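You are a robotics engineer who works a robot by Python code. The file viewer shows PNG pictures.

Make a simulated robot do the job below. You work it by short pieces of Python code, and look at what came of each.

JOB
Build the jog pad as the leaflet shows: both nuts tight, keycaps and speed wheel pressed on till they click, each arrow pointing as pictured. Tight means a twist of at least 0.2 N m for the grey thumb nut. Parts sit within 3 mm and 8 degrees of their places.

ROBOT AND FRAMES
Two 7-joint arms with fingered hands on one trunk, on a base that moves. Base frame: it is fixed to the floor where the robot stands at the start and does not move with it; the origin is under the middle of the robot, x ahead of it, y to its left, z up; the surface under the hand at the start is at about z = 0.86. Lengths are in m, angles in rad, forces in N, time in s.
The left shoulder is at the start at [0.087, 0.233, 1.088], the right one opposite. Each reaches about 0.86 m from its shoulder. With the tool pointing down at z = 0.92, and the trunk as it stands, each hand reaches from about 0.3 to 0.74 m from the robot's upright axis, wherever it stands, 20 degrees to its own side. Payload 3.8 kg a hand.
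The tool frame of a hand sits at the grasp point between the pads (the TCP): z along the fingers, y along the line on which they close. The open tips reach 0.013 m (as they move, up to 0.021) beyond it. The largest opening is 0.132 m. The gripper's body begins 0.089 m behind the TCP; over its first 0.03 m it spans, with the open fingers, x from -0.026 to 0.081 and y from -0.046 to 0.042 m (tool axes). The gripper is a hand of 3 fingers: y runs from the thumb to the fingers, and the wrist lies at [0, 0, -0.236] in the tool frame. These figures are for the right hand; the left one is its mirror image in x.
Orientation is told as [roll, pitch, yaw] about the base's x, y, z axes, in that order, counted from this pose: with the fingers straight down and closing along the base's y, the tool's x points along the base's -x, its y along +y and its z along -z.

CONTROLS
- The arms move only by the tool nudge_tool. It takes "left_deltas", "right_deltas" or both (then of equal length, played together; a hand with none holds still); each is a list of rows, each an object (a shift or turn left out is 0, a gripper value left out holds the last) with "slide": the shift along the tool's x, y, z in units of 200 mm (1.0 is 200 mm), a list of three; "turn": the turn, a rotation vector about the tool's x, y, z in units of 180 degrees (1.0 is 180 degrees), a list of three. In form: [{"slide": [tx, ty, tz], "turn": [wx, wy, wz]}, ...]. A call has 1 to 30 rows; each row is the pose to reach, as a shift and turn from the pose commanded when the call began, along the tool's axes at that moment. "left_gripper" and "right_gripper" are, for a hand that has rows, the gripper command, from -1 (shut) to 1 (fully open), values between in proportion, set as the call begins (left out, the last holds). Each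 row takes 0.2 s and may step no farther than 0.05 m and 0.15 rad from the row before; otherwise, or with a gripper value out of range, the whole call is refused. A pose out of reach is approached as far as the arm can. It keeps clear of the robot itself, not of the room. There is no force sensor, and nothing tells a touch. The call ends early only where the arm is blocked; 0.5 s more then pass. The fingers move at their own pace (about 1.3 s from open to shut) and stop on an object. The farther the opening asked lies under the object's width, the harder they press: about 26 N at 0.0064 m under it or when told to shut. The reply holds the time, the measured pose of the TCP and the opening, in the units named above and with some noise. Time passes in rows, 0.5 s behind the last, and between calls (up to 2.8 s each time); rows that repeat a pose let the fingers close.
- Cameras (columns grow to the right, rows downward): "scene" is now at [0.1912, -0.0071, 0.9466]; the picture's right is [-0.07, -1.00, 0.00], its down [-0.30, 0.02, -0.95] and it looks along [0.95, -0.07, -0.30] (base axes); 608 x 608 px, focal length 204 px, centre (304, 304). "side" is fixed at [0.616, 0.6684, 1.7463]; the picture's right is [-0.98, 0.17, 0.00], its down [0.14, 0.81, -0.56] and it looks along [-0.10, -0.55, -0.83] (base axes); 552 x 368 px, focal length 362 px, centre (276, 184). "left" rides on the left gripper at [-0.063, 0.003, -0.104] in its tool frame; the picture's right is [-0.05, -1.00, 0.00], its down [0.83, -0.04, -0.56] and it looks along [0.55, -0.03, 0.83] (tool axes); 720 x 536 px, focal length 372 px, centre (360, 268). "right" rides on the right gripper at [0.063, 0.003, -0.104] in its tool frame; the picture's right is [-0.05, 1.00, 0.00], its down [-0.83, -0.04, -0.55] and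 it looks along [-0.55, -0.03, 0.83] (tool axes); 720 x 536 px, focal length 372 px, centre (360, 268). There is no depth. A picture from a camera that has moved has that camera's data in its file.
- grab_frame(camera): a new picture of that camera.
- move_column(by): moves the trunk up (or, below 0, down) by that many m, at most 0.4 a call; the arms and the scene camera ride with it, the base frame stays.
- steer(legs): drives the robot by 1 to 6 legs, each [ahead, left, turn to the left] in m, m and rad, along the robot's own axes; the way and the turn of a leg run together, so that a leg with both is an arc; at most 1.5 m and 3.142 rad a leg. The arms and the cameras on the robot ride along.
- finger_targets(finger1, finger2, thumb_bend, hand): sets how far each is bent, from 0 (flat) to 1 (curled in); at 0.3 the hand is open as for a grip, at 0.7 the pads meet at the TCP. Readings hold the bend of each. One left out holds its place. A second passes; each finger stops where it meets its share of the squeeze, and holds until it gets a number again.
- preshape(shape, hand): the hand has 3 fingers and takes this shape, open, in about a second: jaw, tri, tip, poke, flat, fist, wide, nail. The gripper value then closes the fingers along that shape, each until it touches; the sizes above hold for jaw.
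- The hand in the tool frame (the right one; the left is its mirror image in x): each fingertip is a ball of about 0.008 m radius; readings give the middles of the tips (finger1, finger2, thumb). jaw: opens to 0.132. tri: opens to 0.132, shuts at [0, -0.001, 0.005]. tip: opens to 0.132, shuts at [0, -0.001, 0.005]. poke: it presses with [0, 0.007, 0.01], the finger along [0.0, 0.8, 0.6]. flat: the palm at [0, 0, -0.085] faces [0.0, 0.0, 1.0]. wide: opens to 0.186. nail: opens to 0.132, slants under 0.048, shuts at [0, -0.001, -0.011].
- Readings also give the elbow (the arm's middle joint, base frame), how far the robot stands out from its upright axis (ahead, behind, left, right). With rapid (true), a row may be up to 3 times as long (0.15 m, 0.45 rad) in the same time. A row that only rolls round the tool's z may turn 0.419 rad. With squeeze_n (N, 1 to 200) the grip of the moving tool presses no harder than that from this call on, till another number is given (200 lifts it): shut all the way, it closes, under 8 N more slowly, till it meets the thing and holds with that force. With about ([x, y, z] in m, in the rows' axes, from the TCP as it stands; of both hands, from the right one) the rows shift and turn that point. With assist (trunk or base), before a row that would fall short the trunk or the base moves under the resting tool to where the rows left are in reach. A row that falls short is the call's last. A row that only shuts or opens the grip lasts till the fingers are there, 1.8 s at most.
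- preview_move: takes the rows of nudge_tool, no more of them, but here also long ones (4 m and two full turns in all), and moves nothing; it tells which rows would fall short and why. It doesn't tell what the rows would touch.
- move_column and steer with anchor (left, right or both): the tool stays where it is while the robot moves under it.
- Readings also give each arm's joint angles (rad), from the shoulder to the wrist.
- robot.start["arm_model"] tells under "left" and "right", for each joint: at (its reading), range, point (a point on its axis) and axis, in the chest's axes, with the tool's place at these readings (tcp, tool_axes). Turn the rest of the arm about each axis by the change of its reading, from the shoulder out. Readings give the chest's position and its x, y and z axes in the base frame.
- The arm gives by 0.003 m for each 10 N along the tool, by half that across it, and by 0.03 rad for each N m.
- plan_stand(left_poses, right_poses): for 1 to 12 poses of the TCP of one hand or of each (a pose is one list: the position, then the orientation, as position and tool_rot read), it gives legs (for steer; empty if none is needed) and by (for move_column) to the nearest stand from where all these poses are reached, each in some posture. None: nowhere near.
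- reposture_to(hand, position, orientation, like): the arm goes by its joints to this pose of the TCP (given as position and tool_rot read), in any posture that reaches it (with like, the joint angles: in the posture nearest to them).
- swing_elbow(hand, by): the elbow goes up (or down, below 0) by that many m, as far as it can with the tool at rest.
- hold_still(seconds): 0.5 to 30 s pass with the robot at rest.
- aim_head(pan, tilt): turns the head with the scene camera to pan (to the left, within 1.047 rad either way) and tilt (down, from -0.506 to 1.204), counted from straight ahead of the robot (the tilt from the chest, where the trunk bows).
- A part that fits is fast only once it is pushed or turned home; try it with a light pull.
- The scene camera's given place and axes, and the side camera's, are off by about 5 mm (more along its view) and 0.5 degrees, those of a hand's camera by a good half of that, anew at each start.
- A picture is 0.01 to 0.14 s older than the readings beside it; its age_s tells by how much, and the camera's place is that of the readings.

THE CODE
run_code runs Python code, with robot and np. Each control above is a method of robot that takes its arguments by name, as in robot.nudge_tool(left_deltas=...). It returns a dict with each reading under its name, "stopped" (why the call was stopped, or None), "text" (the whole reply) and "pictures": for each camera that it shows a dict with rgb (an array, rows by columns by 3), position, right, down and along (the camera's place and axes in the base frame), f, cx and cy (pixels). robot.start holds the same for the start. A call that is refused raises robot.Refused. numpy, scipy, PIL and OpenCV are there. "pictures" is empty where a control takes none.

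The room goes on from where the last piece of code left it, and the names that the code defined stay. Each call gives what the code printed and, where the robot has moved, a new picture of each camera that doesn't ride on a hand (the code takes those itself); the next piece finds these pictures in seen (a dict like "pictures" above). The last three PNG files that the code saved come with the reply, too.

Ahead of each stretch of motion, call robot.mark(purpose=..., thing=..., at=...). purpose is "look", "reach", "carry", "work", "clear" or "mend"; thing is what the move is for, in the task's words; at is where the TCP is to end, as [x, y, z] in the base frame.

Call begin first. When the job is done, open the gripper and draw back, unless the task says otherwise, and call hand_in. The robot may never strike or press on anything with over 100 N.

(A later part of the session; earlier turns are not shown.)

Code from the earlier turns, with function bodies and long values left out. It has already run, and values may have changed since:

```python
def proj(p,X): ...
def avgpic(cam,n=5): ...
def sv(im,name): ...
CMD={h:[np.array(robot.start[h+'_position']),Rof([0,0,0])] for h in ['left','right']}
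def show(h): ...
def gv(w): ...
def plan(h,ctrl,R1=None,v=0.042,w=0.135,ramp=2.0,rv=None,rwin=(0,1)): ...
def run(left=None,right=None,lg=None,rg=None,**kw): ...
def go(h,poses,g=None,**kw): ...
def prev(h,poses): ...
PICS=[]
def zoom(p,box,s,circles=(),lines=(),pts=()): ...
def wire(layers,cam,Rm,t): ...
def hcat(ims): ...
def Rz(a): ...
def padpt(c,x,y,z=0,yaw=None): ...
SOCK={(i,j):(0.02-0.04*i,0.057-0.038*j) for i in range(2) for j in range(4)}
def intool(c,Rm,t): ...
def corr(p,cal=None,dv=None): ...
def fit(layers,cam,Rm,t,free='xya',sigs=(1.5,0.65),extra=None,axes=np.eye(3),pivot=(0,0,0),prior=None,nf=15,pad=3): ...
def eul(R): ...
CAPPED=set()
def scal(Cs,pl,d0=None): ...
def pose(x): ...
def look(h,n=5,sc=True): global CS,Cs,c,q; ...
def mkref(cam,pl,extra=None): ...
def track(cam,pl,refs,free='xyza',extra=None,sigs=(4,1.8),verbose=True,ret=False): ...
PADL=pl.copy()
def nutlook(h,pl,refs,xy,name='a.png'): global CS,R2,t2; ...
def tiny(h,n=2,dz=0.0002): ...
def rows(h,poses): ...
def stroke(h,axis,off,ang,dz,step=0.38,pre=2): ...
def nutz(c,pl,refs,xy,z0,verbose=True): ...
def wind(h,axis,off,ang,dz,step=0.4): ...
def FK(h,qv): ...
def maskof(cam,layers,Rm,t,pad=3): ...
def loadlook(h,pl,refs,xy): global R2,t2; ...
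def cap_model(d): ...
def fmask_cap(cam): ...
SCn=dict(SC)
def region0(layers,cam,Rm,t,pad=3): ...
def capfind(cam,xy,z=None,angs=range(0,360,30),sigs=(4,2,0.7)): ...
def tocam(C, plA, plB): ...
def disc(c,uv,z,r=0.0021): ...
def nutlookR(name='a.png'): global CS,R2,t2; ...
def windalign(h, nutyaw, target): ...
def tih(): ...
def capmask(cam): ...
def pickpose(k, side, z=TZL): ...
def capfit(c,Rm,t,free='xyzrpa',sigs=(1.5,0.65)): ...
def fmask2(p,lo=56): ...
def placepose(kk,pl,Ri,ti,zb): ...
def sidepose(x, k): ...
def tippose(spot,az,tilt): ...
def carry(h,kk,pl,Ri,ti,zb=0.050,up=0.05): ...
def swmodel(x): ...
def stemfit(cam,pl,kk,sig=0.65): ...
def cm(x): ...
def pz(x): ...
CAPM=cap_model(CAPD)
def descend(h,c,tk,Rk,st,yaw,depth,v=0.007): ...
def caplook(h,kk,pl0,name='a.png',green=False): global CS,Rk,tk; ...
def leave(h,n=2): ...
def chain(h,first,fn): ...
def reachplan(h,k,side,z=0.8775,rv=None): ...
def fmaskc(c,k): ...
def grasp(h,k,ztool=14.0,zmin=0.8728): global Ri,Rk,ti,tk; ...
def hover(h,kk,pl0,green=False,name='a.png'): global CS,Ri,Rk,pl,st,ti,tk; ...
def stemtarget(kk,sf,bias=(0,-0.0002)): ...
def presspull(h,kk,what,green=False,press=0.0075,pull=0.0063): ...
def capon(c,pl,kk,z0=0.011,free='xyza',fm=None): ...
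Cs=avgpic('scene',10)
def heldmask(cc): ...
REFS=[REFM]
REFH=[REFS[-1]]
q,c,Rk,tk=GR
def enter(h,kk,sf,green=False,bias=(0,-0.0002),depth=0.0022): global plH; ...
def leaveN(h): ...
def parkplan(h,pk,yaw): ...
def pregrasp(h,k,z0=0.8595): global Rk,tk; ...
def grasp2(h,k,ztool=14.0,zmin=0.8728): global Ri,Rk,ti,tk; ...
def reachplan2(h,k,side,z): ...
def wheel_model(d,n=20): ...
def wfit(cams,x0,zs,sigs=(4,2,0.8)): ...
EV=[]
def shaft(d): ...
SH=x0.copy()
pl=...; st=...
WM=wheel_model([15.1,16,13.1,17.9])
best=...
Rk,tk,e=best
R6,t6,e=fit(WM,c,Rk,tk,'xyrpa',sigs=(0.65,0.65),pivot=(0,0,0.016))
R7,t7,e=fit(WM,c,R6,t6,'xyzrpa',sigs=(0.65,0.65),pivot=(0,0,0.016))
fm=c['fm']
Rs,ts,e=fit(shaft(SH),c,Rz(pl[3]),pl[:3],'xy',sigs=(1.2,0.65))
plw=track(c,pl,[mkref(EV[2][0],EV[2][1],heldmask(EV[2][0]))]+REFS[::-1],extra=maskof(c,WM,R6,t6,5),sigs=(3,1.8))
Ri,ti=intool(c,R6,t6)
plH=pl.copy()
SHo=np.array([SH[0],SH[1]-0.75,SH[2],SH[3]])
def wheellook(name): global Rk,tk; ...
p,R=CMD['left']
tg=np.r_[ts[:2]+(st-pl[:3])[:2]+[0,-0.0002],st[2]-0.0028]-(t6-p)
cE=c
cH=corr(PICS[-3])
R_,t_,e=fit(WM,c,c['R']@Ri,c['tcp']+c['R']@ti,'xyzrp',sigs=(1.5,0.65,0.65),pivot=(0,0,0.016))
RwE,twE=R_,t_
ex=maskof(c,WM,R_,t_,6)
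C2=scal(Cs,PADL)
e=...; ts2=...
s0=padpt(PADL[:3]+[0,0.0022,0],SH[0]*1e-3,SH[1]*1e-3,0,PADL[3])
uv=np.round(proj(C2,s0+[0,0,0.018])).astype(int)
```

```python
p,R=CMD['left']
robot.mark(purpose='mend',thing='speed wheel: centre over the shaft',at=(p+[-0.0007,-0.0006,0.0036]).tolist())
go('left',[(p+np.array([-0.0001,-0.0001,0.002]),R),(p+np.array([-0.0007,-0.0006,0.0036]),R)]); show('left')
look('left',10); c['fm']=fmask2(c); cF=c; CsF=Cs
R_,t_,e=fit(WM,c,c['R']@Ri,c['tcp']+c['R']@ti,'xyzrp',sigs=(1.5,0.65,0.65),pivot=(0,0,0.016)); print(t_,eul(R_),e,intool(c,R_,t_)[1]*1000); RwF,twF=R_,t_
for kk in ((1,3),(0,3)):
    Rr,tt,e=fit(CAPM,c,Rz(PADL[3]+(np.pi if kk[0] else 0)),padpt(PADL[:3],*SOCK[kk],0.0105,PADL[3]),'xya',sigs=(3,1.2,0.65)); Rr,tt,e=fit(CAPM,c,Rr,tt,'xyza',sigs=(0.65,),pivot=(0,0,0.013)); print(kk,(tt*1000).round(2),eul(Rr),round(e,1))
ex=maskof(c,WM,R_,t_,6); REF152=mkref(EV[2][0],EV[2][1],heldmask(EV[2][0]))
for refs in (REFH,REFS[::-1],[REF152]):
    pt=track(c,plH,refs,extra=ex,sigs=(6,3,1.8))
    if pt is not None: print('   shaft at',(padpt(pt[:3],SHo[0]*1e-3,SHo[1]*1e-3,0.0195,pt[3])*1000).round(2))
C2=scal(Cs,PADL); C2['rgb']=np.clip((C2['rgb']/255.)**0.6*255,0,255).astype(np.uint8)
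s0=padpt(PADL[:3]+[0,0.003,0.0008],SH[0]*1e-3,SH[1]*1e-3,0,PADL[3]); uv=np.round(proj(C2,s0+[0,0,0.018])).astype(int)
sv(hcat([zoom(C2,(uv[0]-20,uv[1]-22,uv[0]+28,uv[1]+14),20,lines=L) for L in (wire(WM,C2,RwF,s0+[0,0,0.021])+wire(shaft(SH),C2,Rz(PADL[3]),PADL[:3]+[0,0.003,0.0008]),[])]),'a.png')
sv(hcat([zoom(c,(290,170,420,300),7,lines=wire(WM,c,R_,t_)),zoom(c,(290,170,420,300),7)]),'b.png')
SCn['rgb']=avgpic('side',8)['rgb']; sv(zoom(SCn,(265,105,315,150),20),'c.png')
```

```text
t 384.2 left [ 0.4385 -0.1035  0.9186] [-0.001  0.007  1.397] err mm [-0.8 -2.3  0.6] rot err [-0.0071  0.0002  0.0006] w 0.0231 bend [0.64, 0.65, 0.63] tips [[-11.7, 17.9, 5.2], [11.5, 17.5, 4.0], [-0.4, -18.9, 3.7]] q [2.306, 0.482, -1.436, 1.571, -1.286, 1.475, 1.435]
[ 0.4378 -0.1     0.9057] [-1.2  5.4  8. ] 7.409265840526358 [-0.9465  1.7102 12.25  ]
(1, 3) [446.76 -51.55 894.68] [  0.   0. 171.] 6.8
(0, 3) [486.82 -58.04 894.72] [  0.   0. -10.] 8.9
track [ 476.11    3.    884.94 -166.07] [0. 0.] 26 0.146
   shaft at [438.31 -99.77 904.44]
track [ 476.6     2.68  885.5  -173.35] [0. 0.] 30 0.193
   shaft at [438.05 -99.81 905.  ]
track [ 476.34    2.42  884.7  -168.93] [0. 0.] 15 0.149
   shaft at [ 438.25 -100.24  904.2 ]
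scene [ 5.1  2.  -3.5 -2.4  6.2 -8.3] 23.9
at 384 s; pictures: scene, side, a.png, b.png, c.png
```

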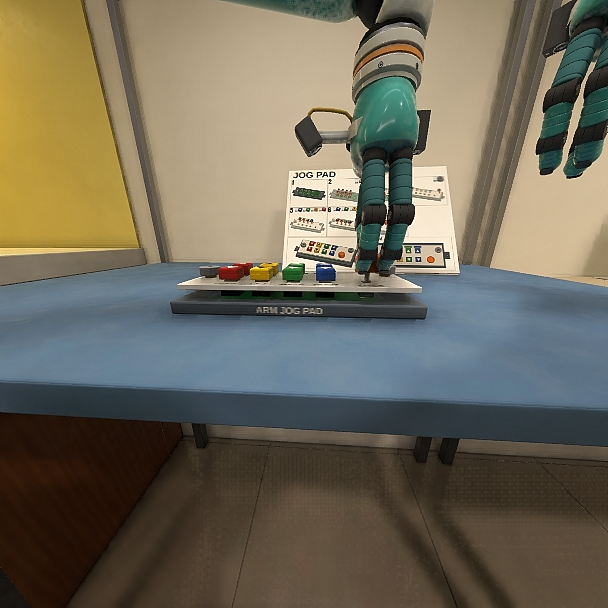

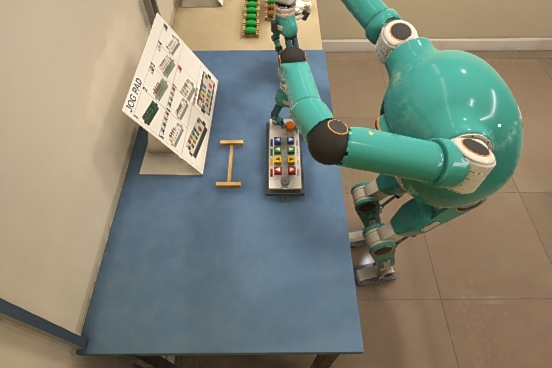

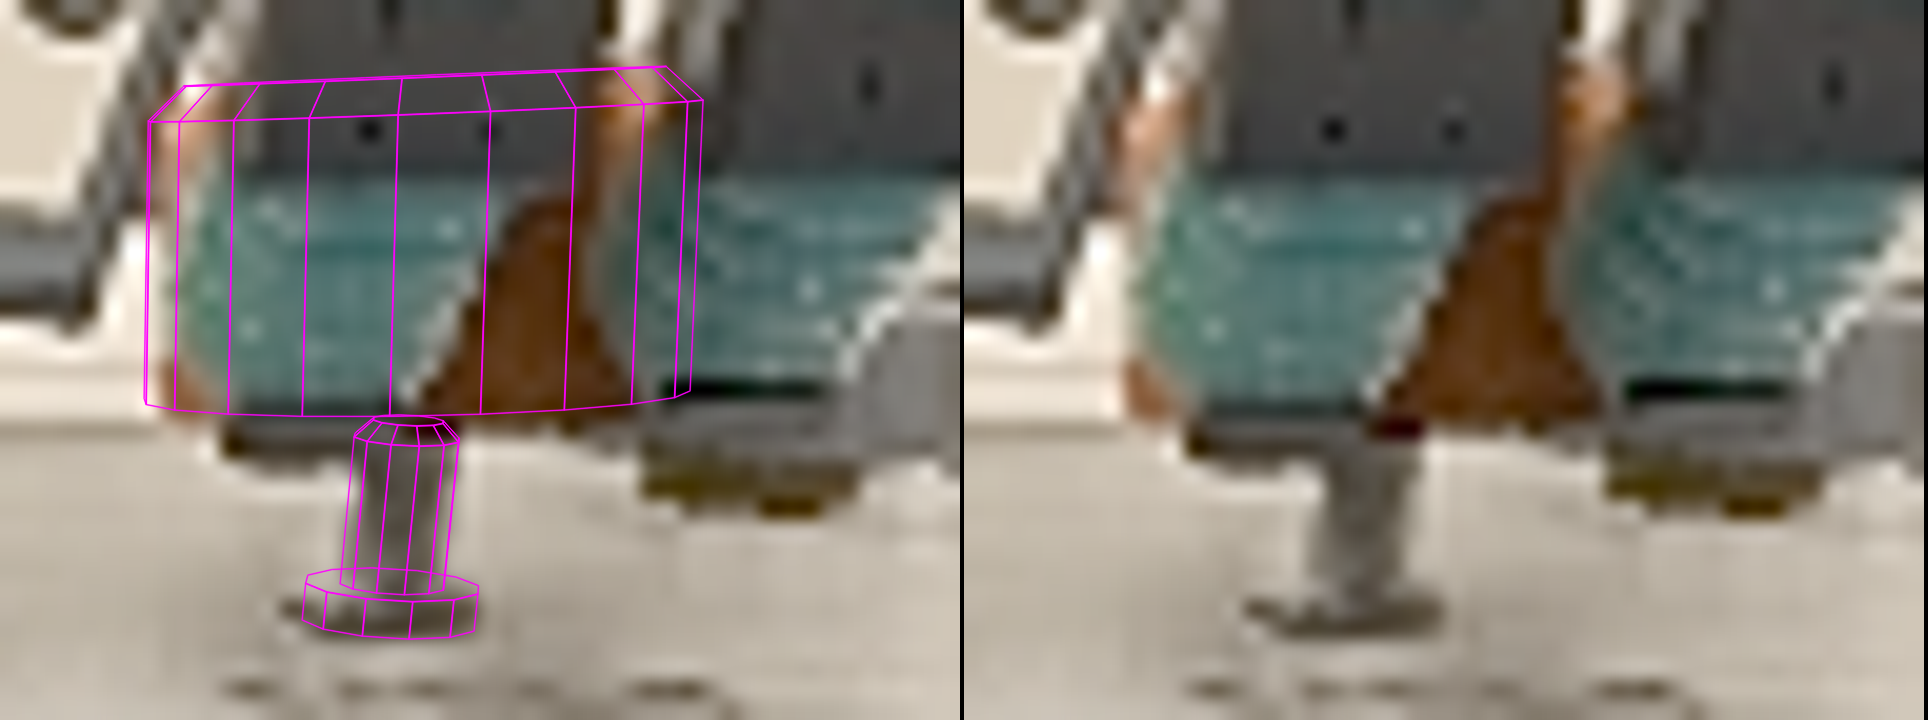

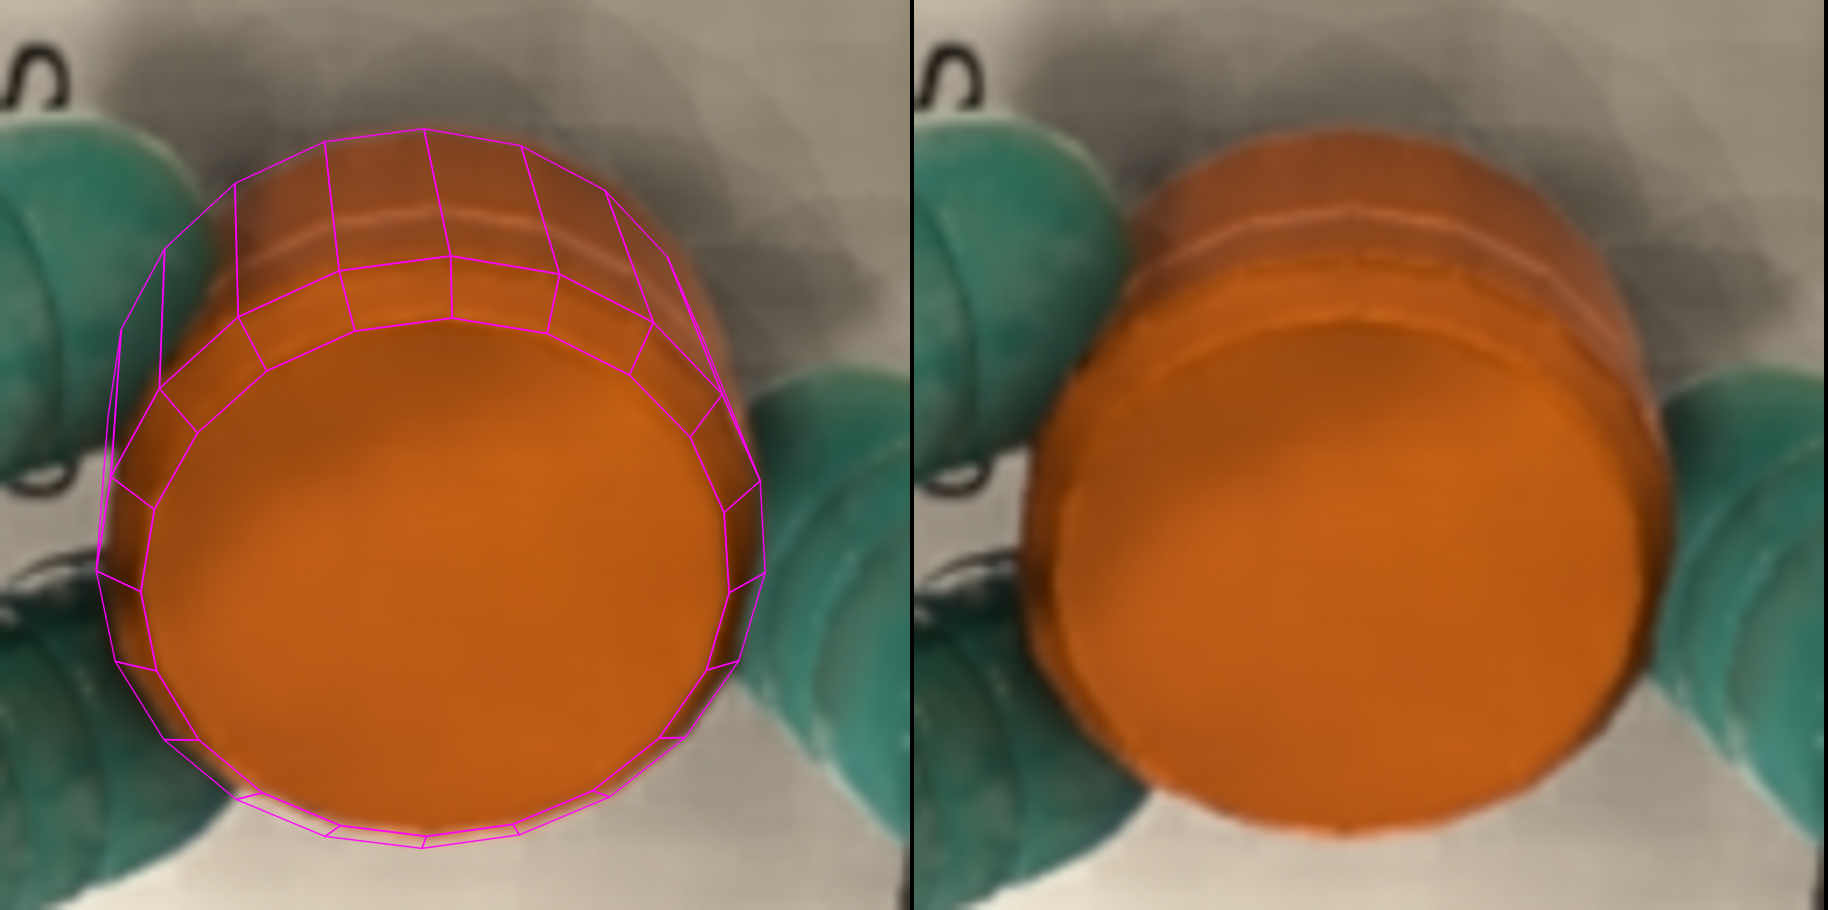

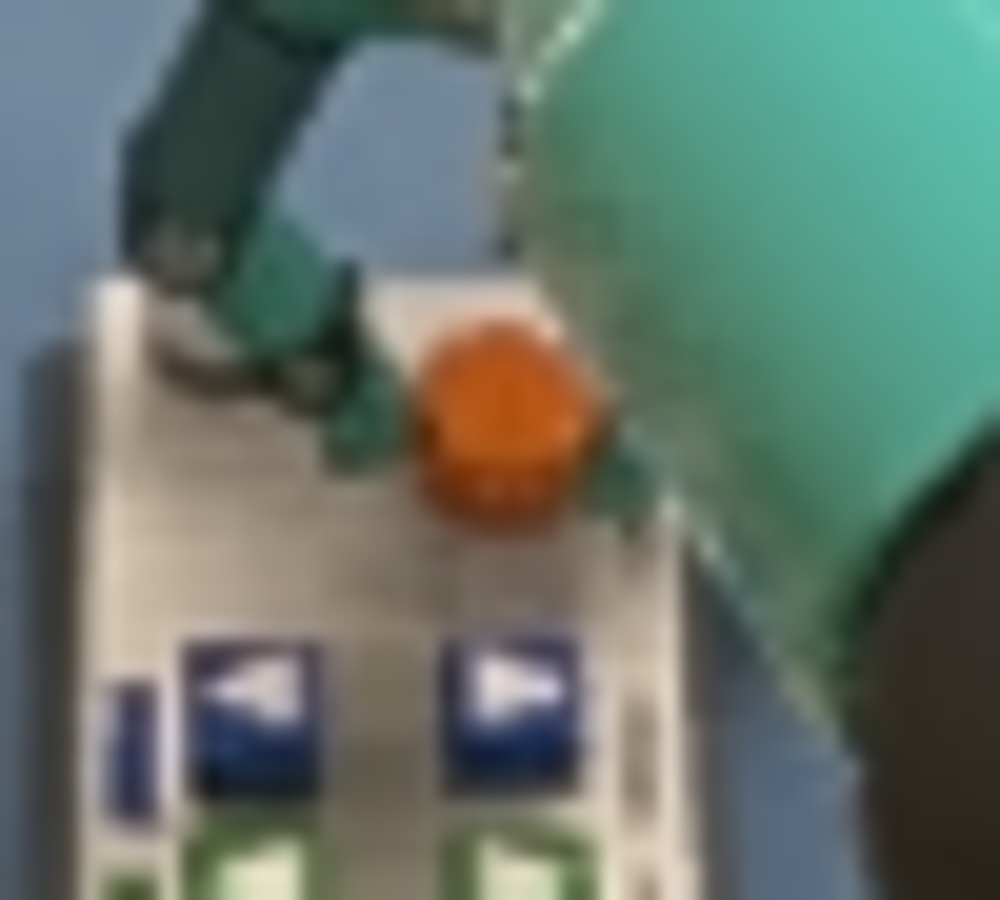

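```python
def wl(name):
    global R_,t_
    look('left',8); c['fm']=fmask2(c)
    R_,t_,e=fit(WM,c,c['R']@Ri,c['tcp']+c['R']@ti,'xyzrp',sigs=(1.5,0.65,0.65),pivot=(0,0,0.016)); print('wheel',t_*1000,eul(R_),round(e,1),'in tool',intool(c,R_,t_)[1]*1000,'top',(t_+R_@[0,0,0.0179])*1000)
    pt=track(c,plH,REFH,extra=maskof(c,WM,R_,t_,6),sigs=(6,3,1.8))
    if pt is not None:
        sx=padpt(pt[:3],SHo[0]*1e-3,SHo[1]*1e-3,0,pt[3]); print('   shaft at',(sx*1000).round(2),'wheel bottom over pad',round((t_[2]-pt[2])*1000,2))
    for kk in ((1,3),(0,3)):
        Rr,tt,e=fit(CAPM,c,Rz(PADL[3]+(np.pi if kk[0] else 0)),padpt(PADL[:3],*SOCK[kk],0.0105,PADL[3]),'xya',sigs=(3,1.2,0.65)); Rr,tt,e=fit(CAPM,c,Rr,tt,'xyza',sigs=(0.65,),pivot=(0,0,0.013)); print('  ',kk,(tt*1000).round(2),end='')
    C2=scal(Cs,PADL); C2['rgb']=np.clip((C2['rgb']/255.)**0.6*255,0,255).astype(np.uint8)
    s0=padpt(PADL[:3]+[0,0.003,0.0008],SH[0]*1e-3,SH[1]*1e-3,0,PADL[3]); uv=np.round(proj(C2,s0+[0,0,0.018])).astype(int)
    sv(hcat([zoom(c,(290,170,420,300),6),zoom(C2,(uv[0]-22,uv[1]-22,uv[0]+32,uv[1]+17),20,lines=wire(shaft(SH),C2,Rz(PADL[3]),PADL[:3]+[0,0.003,0.0008]))]),name)
p,R=CMD['left']; d=np.array([-0.0004,0.0004,0])
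robot.mark(purpose='carry',thing='speed wheel',at=(p+d-[0,0,0.005]).tolist())
go('left',[(p+d*f-[0,0,z],R) for f,z in ((1,0.0008),(1,0.0022),(1,0.0036),(1,0.005))]); show('left')
wl('a.png')
```

```text
t 385.5 left [ 0.4384 -0.1021  0.9139] [-0.001  0.007  1.397] err mm [-0.5 -1.3  0.9] rot err [-0.0071  0.0002  0.0006] w 0.0235 bend [0.63, 0.64, 0.63] tips [[-11.7, 17.9, 5.2], [11.8, 18.3, 4.6], [1.1, -19.2, 3.8]] q [2.299, 0.48, -1.442, 1.576, -1.293, 1.466, 1.44]
wheel [437.8715 -99.6339 900.0111] [0.2 2.3 8. ] 6.4 in tool [-0.9889  1.2557 12.9875] top [438.5925 -99.6033 917.8966]
track [ 476.16    3.23  884.69 -166.52] [0. 0.] 21 0.143
   shaft at [438.31 -99.53 884.69] wheel bottom over pad 15.32
   (1, 3) [446.78 -51.31 894.48]   (0, 3) [486.86 -57.82 894.46]scene [ 5.   1.6 -3.5 -2.4  6.1 -8.7] 24.3
at 385 s; pictures: scene, side, a.png
```

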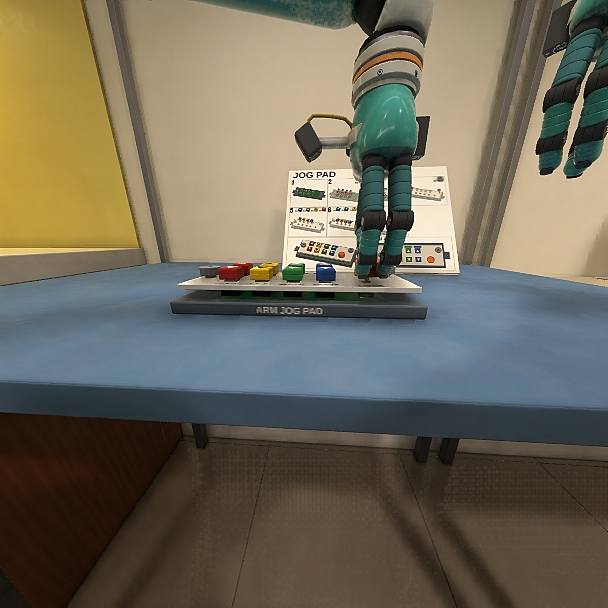

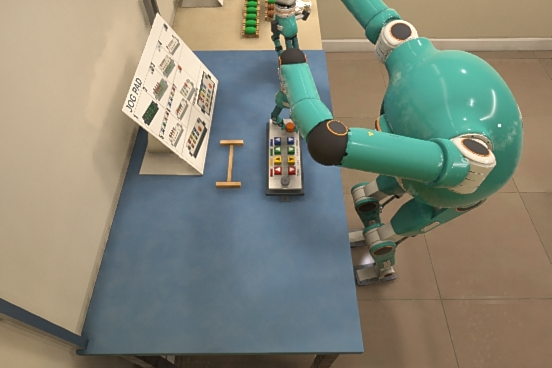

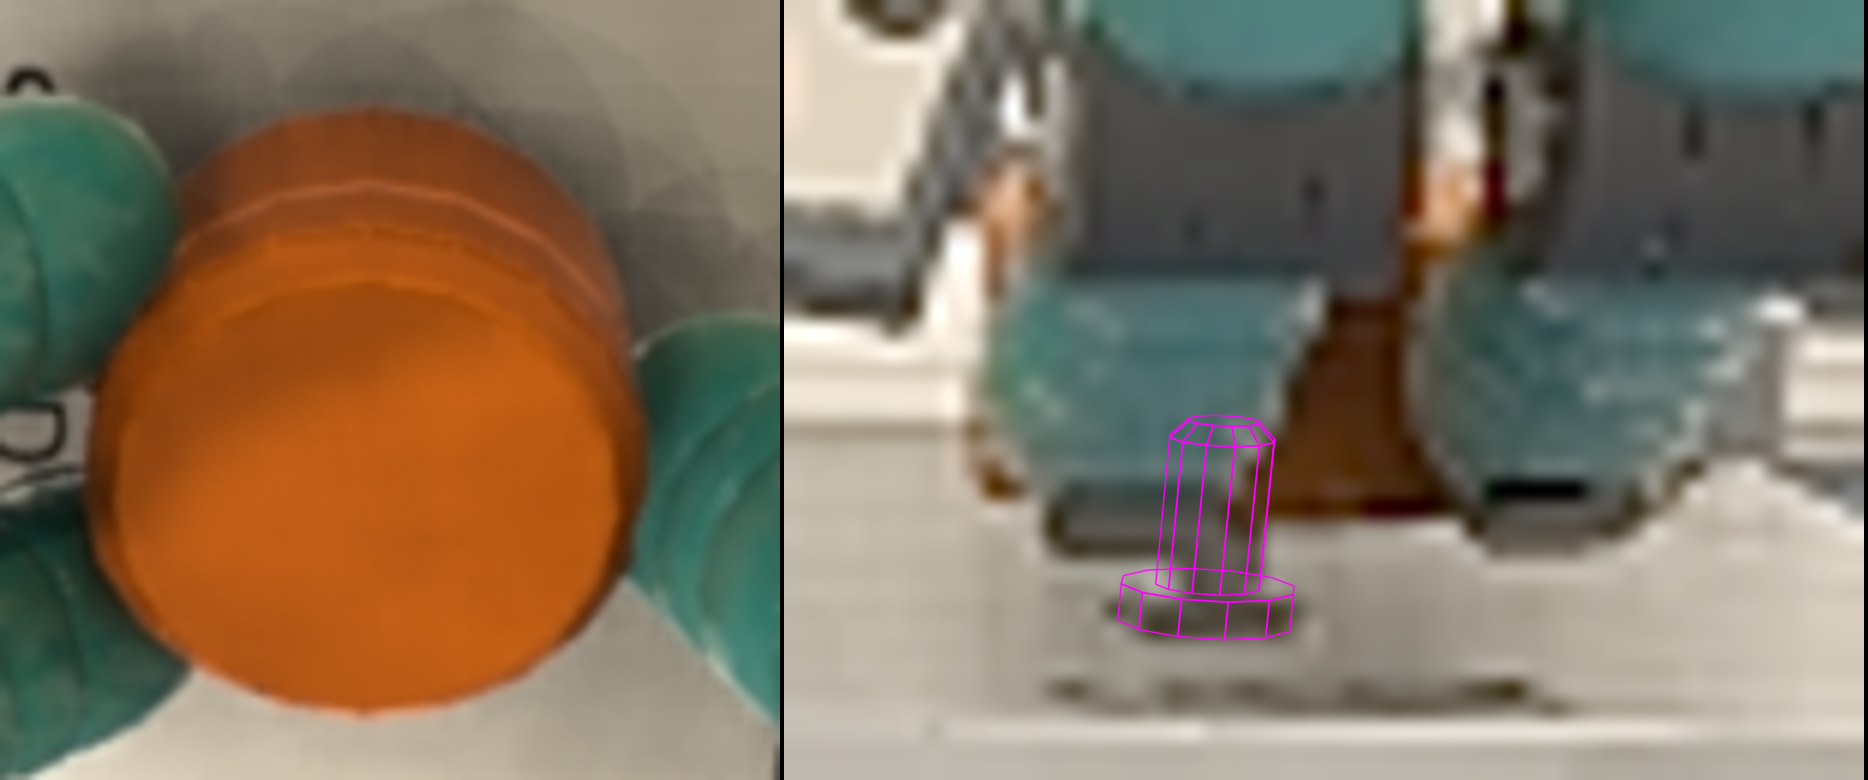

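```python
p,R=CMD['left']; d=np.array([0,0,-0.0088])
robot.mark(purpose='work',thing='speed wheel: press on',at=(p+d).tolist())
go('left',[(p+d*f,R) for f in (0.15,0.4,0.65,0.85,1.0)],g=gv(0.018),squeeze_n=15); show('left')
wl('a.png')
```

```text
t 386.8 left [ 0.4383 -0.1031  0.9071] [-0.001  0.007  1.397] err mm [-0.6 -2.3  2.9] rot err [-0.0071  0.0002  0.0006] w 0.0228 bend [0.64, 0.65, 0.64] tips [[-11.8, 17.2, 4.0], [11.5, 17.6, 4.3], [0.4, -17.9, 2.2]] q [2.286, 0.476, -1.449, 1.58, -1.306, 1.456, 1.443]
wheel [437.6186 -99.4913 892.6351] [0.9 1.9 7.9] 5.9 in tool [-1.0853  1.5295 11.5636] top [438.2467 -99.7033 910.5228]
track [ 475.92    3.25  883.07 -165.95] [0. 0.] 22 0.192
   shaft at [438.13 -99.52 883.07] wheel bottom over pad 9.57
   (1, 3) [446.61 -51.31 893.1 ]   (0, 3) [486.69 -57.84 893.09]scene [ 5.2  2.  -3.5 -2.5  6.2 -8.2] 24.9
at 387 s; pictures: scene, side, a.png
```

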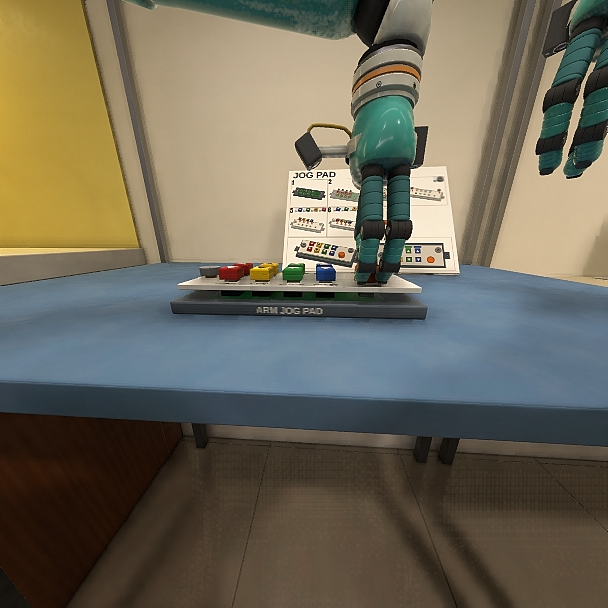

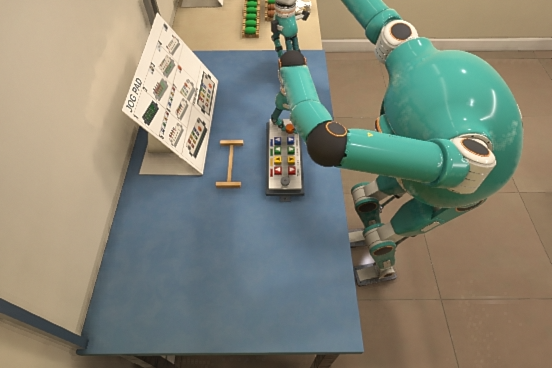

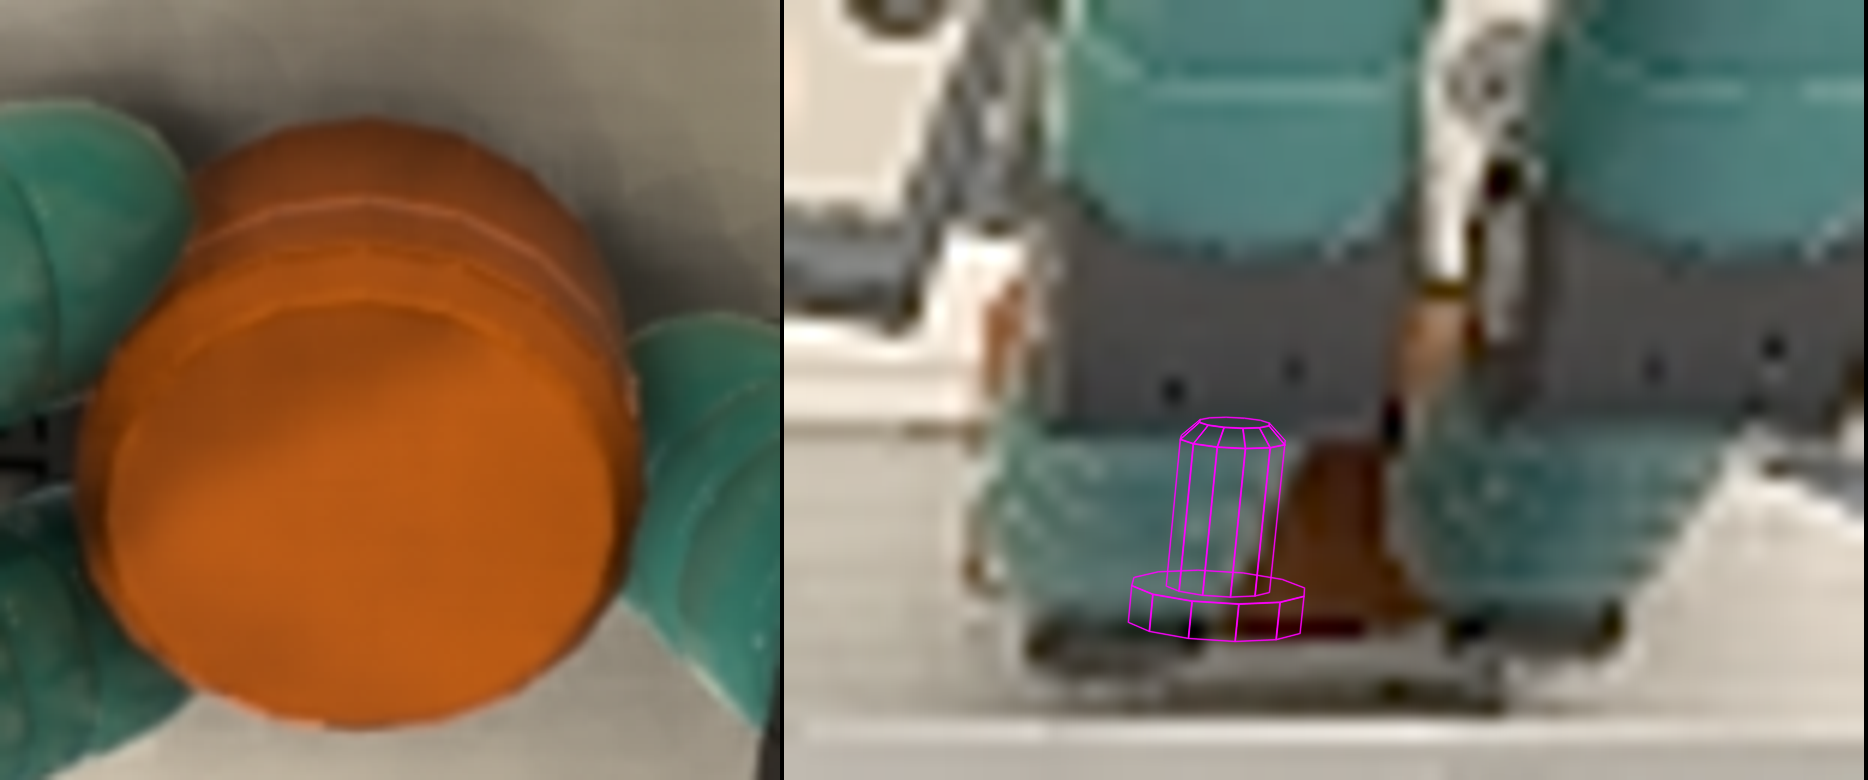

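```python
p,R=CMD['left']; d=np.array([0,0,0.0056])
robot.mark(purpose='work',thing='speed wheel: light pull',at=(p+d).tolist())
go('left',[(p+d*f,R) for f in (0.4,0.8,1.0)]); show('left')
wl('a.png')
```

```text
t 388.1 left [ 0.4398 -0.1022  0.9085] [-0.002  0.006  1.396] err mm [ 0.9 -1.4 -1.3] rot err [-0.0063 -0.0009 -0.0004] w 0.0228 bend [0.64, 0.65, 0.64] tips [[-11.8, 19.2, 3.3], [11.5, 17.6, 4.3], [0.2, -18.3, 4.1]] q [2.29, 0.476, -1.447, 1.578, -1.302, 1.459, 1.442]
wheel [437.7567 -99.4789 897.0884] [0.8 1.  7.9] 5.6 in tool [-1.1215  1.3956 12.7103] top [438.1089 -99.6874 914.9837]
track [ 475.84    3.27  887.76 -166.01] [0. 0.] 22 0.185
   shaft at [438.05 -99.51 887.76] wheel bottom over pad 9.32
   (1, 3) [446.45 -51.28 897.42]   (0, 3) [486.63 -57.8  897.32]scene [ 5.1  1.7 -3.5 -2.4  6.1 -8.7] 24.8
at 388 s; pictures: scene, side, a.png
```

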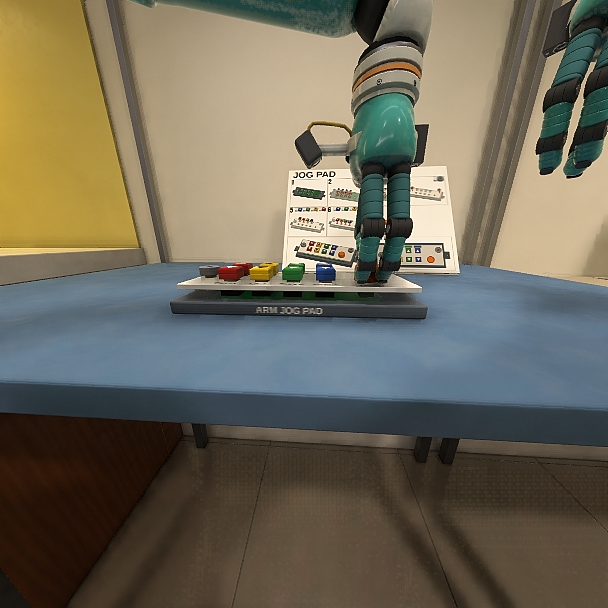

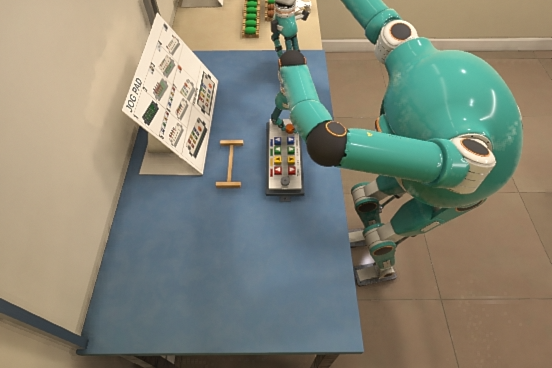

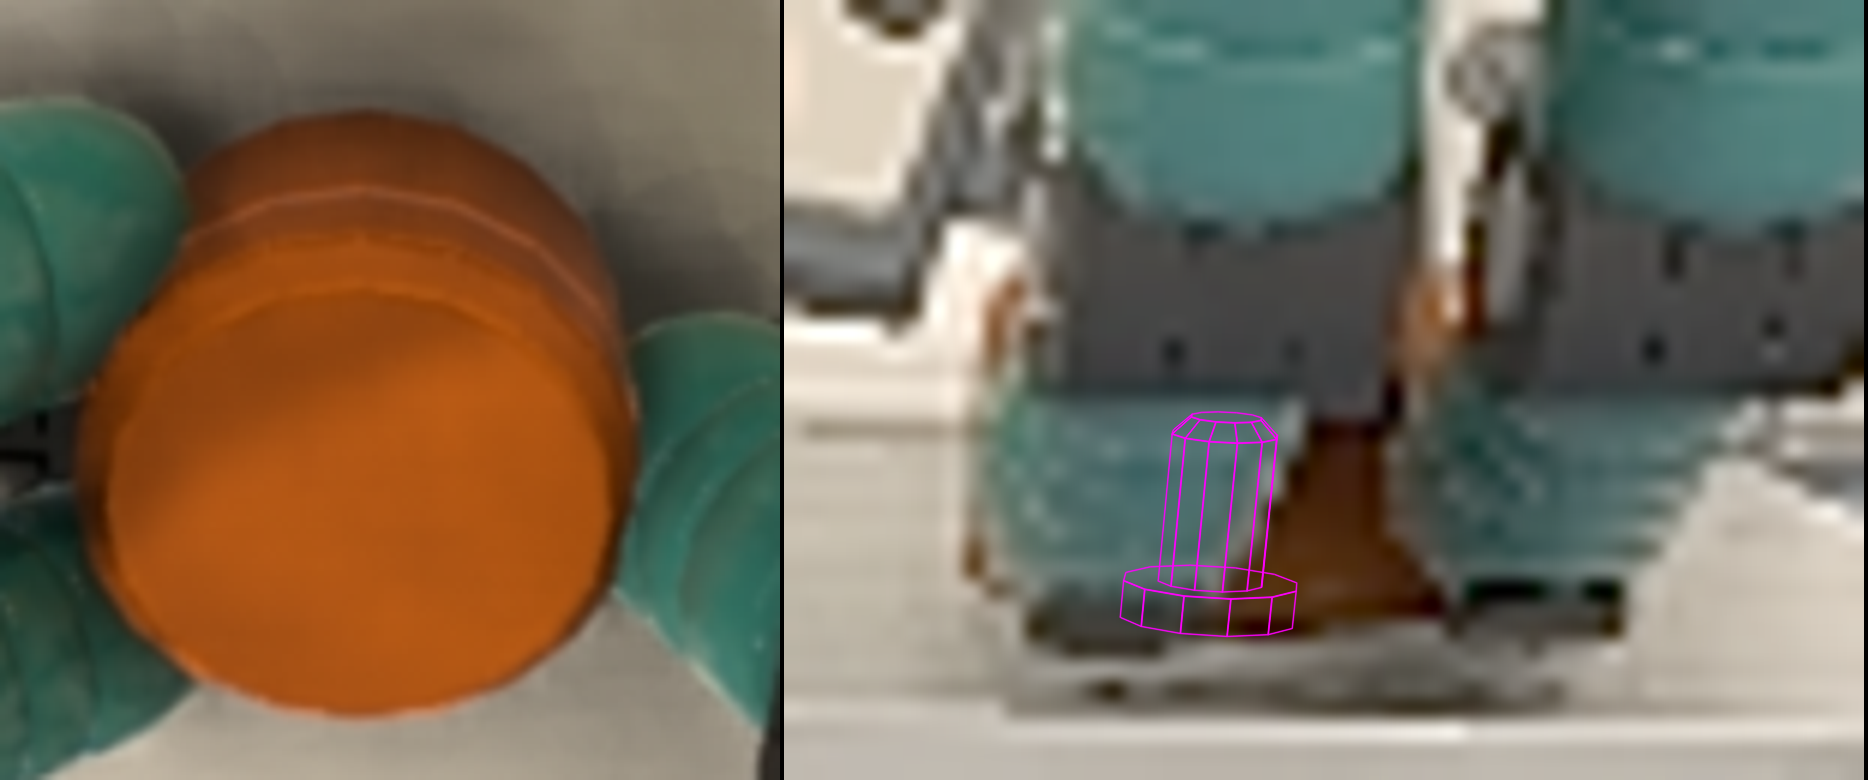

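```python
CAPPED.add('E')
p,R=CMD['left']
first=[(p+np.array([0,0,-0.0008]),R),(p+np.array([0,0,-0.0012]),R)]
P=chain('left',first,lambda:parkplan('left',[0.47,0.20,1.06],80))
for p_,R_ in P: print((p_*1000).round(1),end=' ')
t=prev('left',P); print(t[:100])
if 'every row is in reach' in t:
    robot.mark(purpose='clear',thing='speed wheel',at=P[-1][0].tolist())
    run(left=P,right=[(CMD['right'][0],CMD['right'][1])],lg=1.0,rg=1.0); show('left'); show('right')
    look('left',8); sv(zoom(c,(130,60,590,536),3),'a.png')
    sv(hcat([zoom(Cs,(160,235,440,325),7)]),'b.png')
    sv(zoom(Cs,(275,160,470,285),9),'c.png')
```

```text
[ 438.9 -100.8  909. ] [ 438.9 -100.8  908.6] [ 438.9 -100.8  916.7] [ 439.  -100.2  940.6] [440.3 -87.5 975.5] [ 443.5  -56.9 1000.3] [ 447.1  -21.3 1017.4] [ 451.    15.9 1030.6] [ 454.9   53.9 1041.2] [ 458.9   92.5 1049.5] [ 462.9  131.5 1055.5] [ 466.8  168.8 1059. ] [ 469.2  192.3 1059.9] [ 470.  200. 1060.] every row is in reach
left fingertips at the last pose, as now bent (base frame): [[0.452, 0.215, 1.
t 392.7 left [0.4691 0.1994 1.0607] [-0.005  0.005  1.398] err mm [-0.9 -0.6  0.7] rot err [-0.0058 -0.0041  0.0017] w 0.1313 bend [0.3, 0.3, 0.3] tips [[-12.0, 73.9, 4.9], [12.2, 73.3, 5.3], [-0.1, -75.2, 3.8]] q [2.307, 1.349, -1.253, 1.883, -1.096, 1.808, 0.991]
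t 392.7 right [ 0.42   -0.2997  1.0195] [-0.001 -0.002  0.435] err mm [ 0.   0.3 -0.5] rot err [-0.0001 -0.0022 -0.0013] w 0.131 bend [0.3, 0.3, 0.3] tips [[12.1, 73.8, 4.8], [-12.4, 73.8, 4.6], [0.1, -76.0, 3.1]] q [1.988, 1.651, -1.03, 2.039, 1.988, -1.813, -1.112]
at 393 s; pictures: scene, side, a.png, b.png, c.png
```

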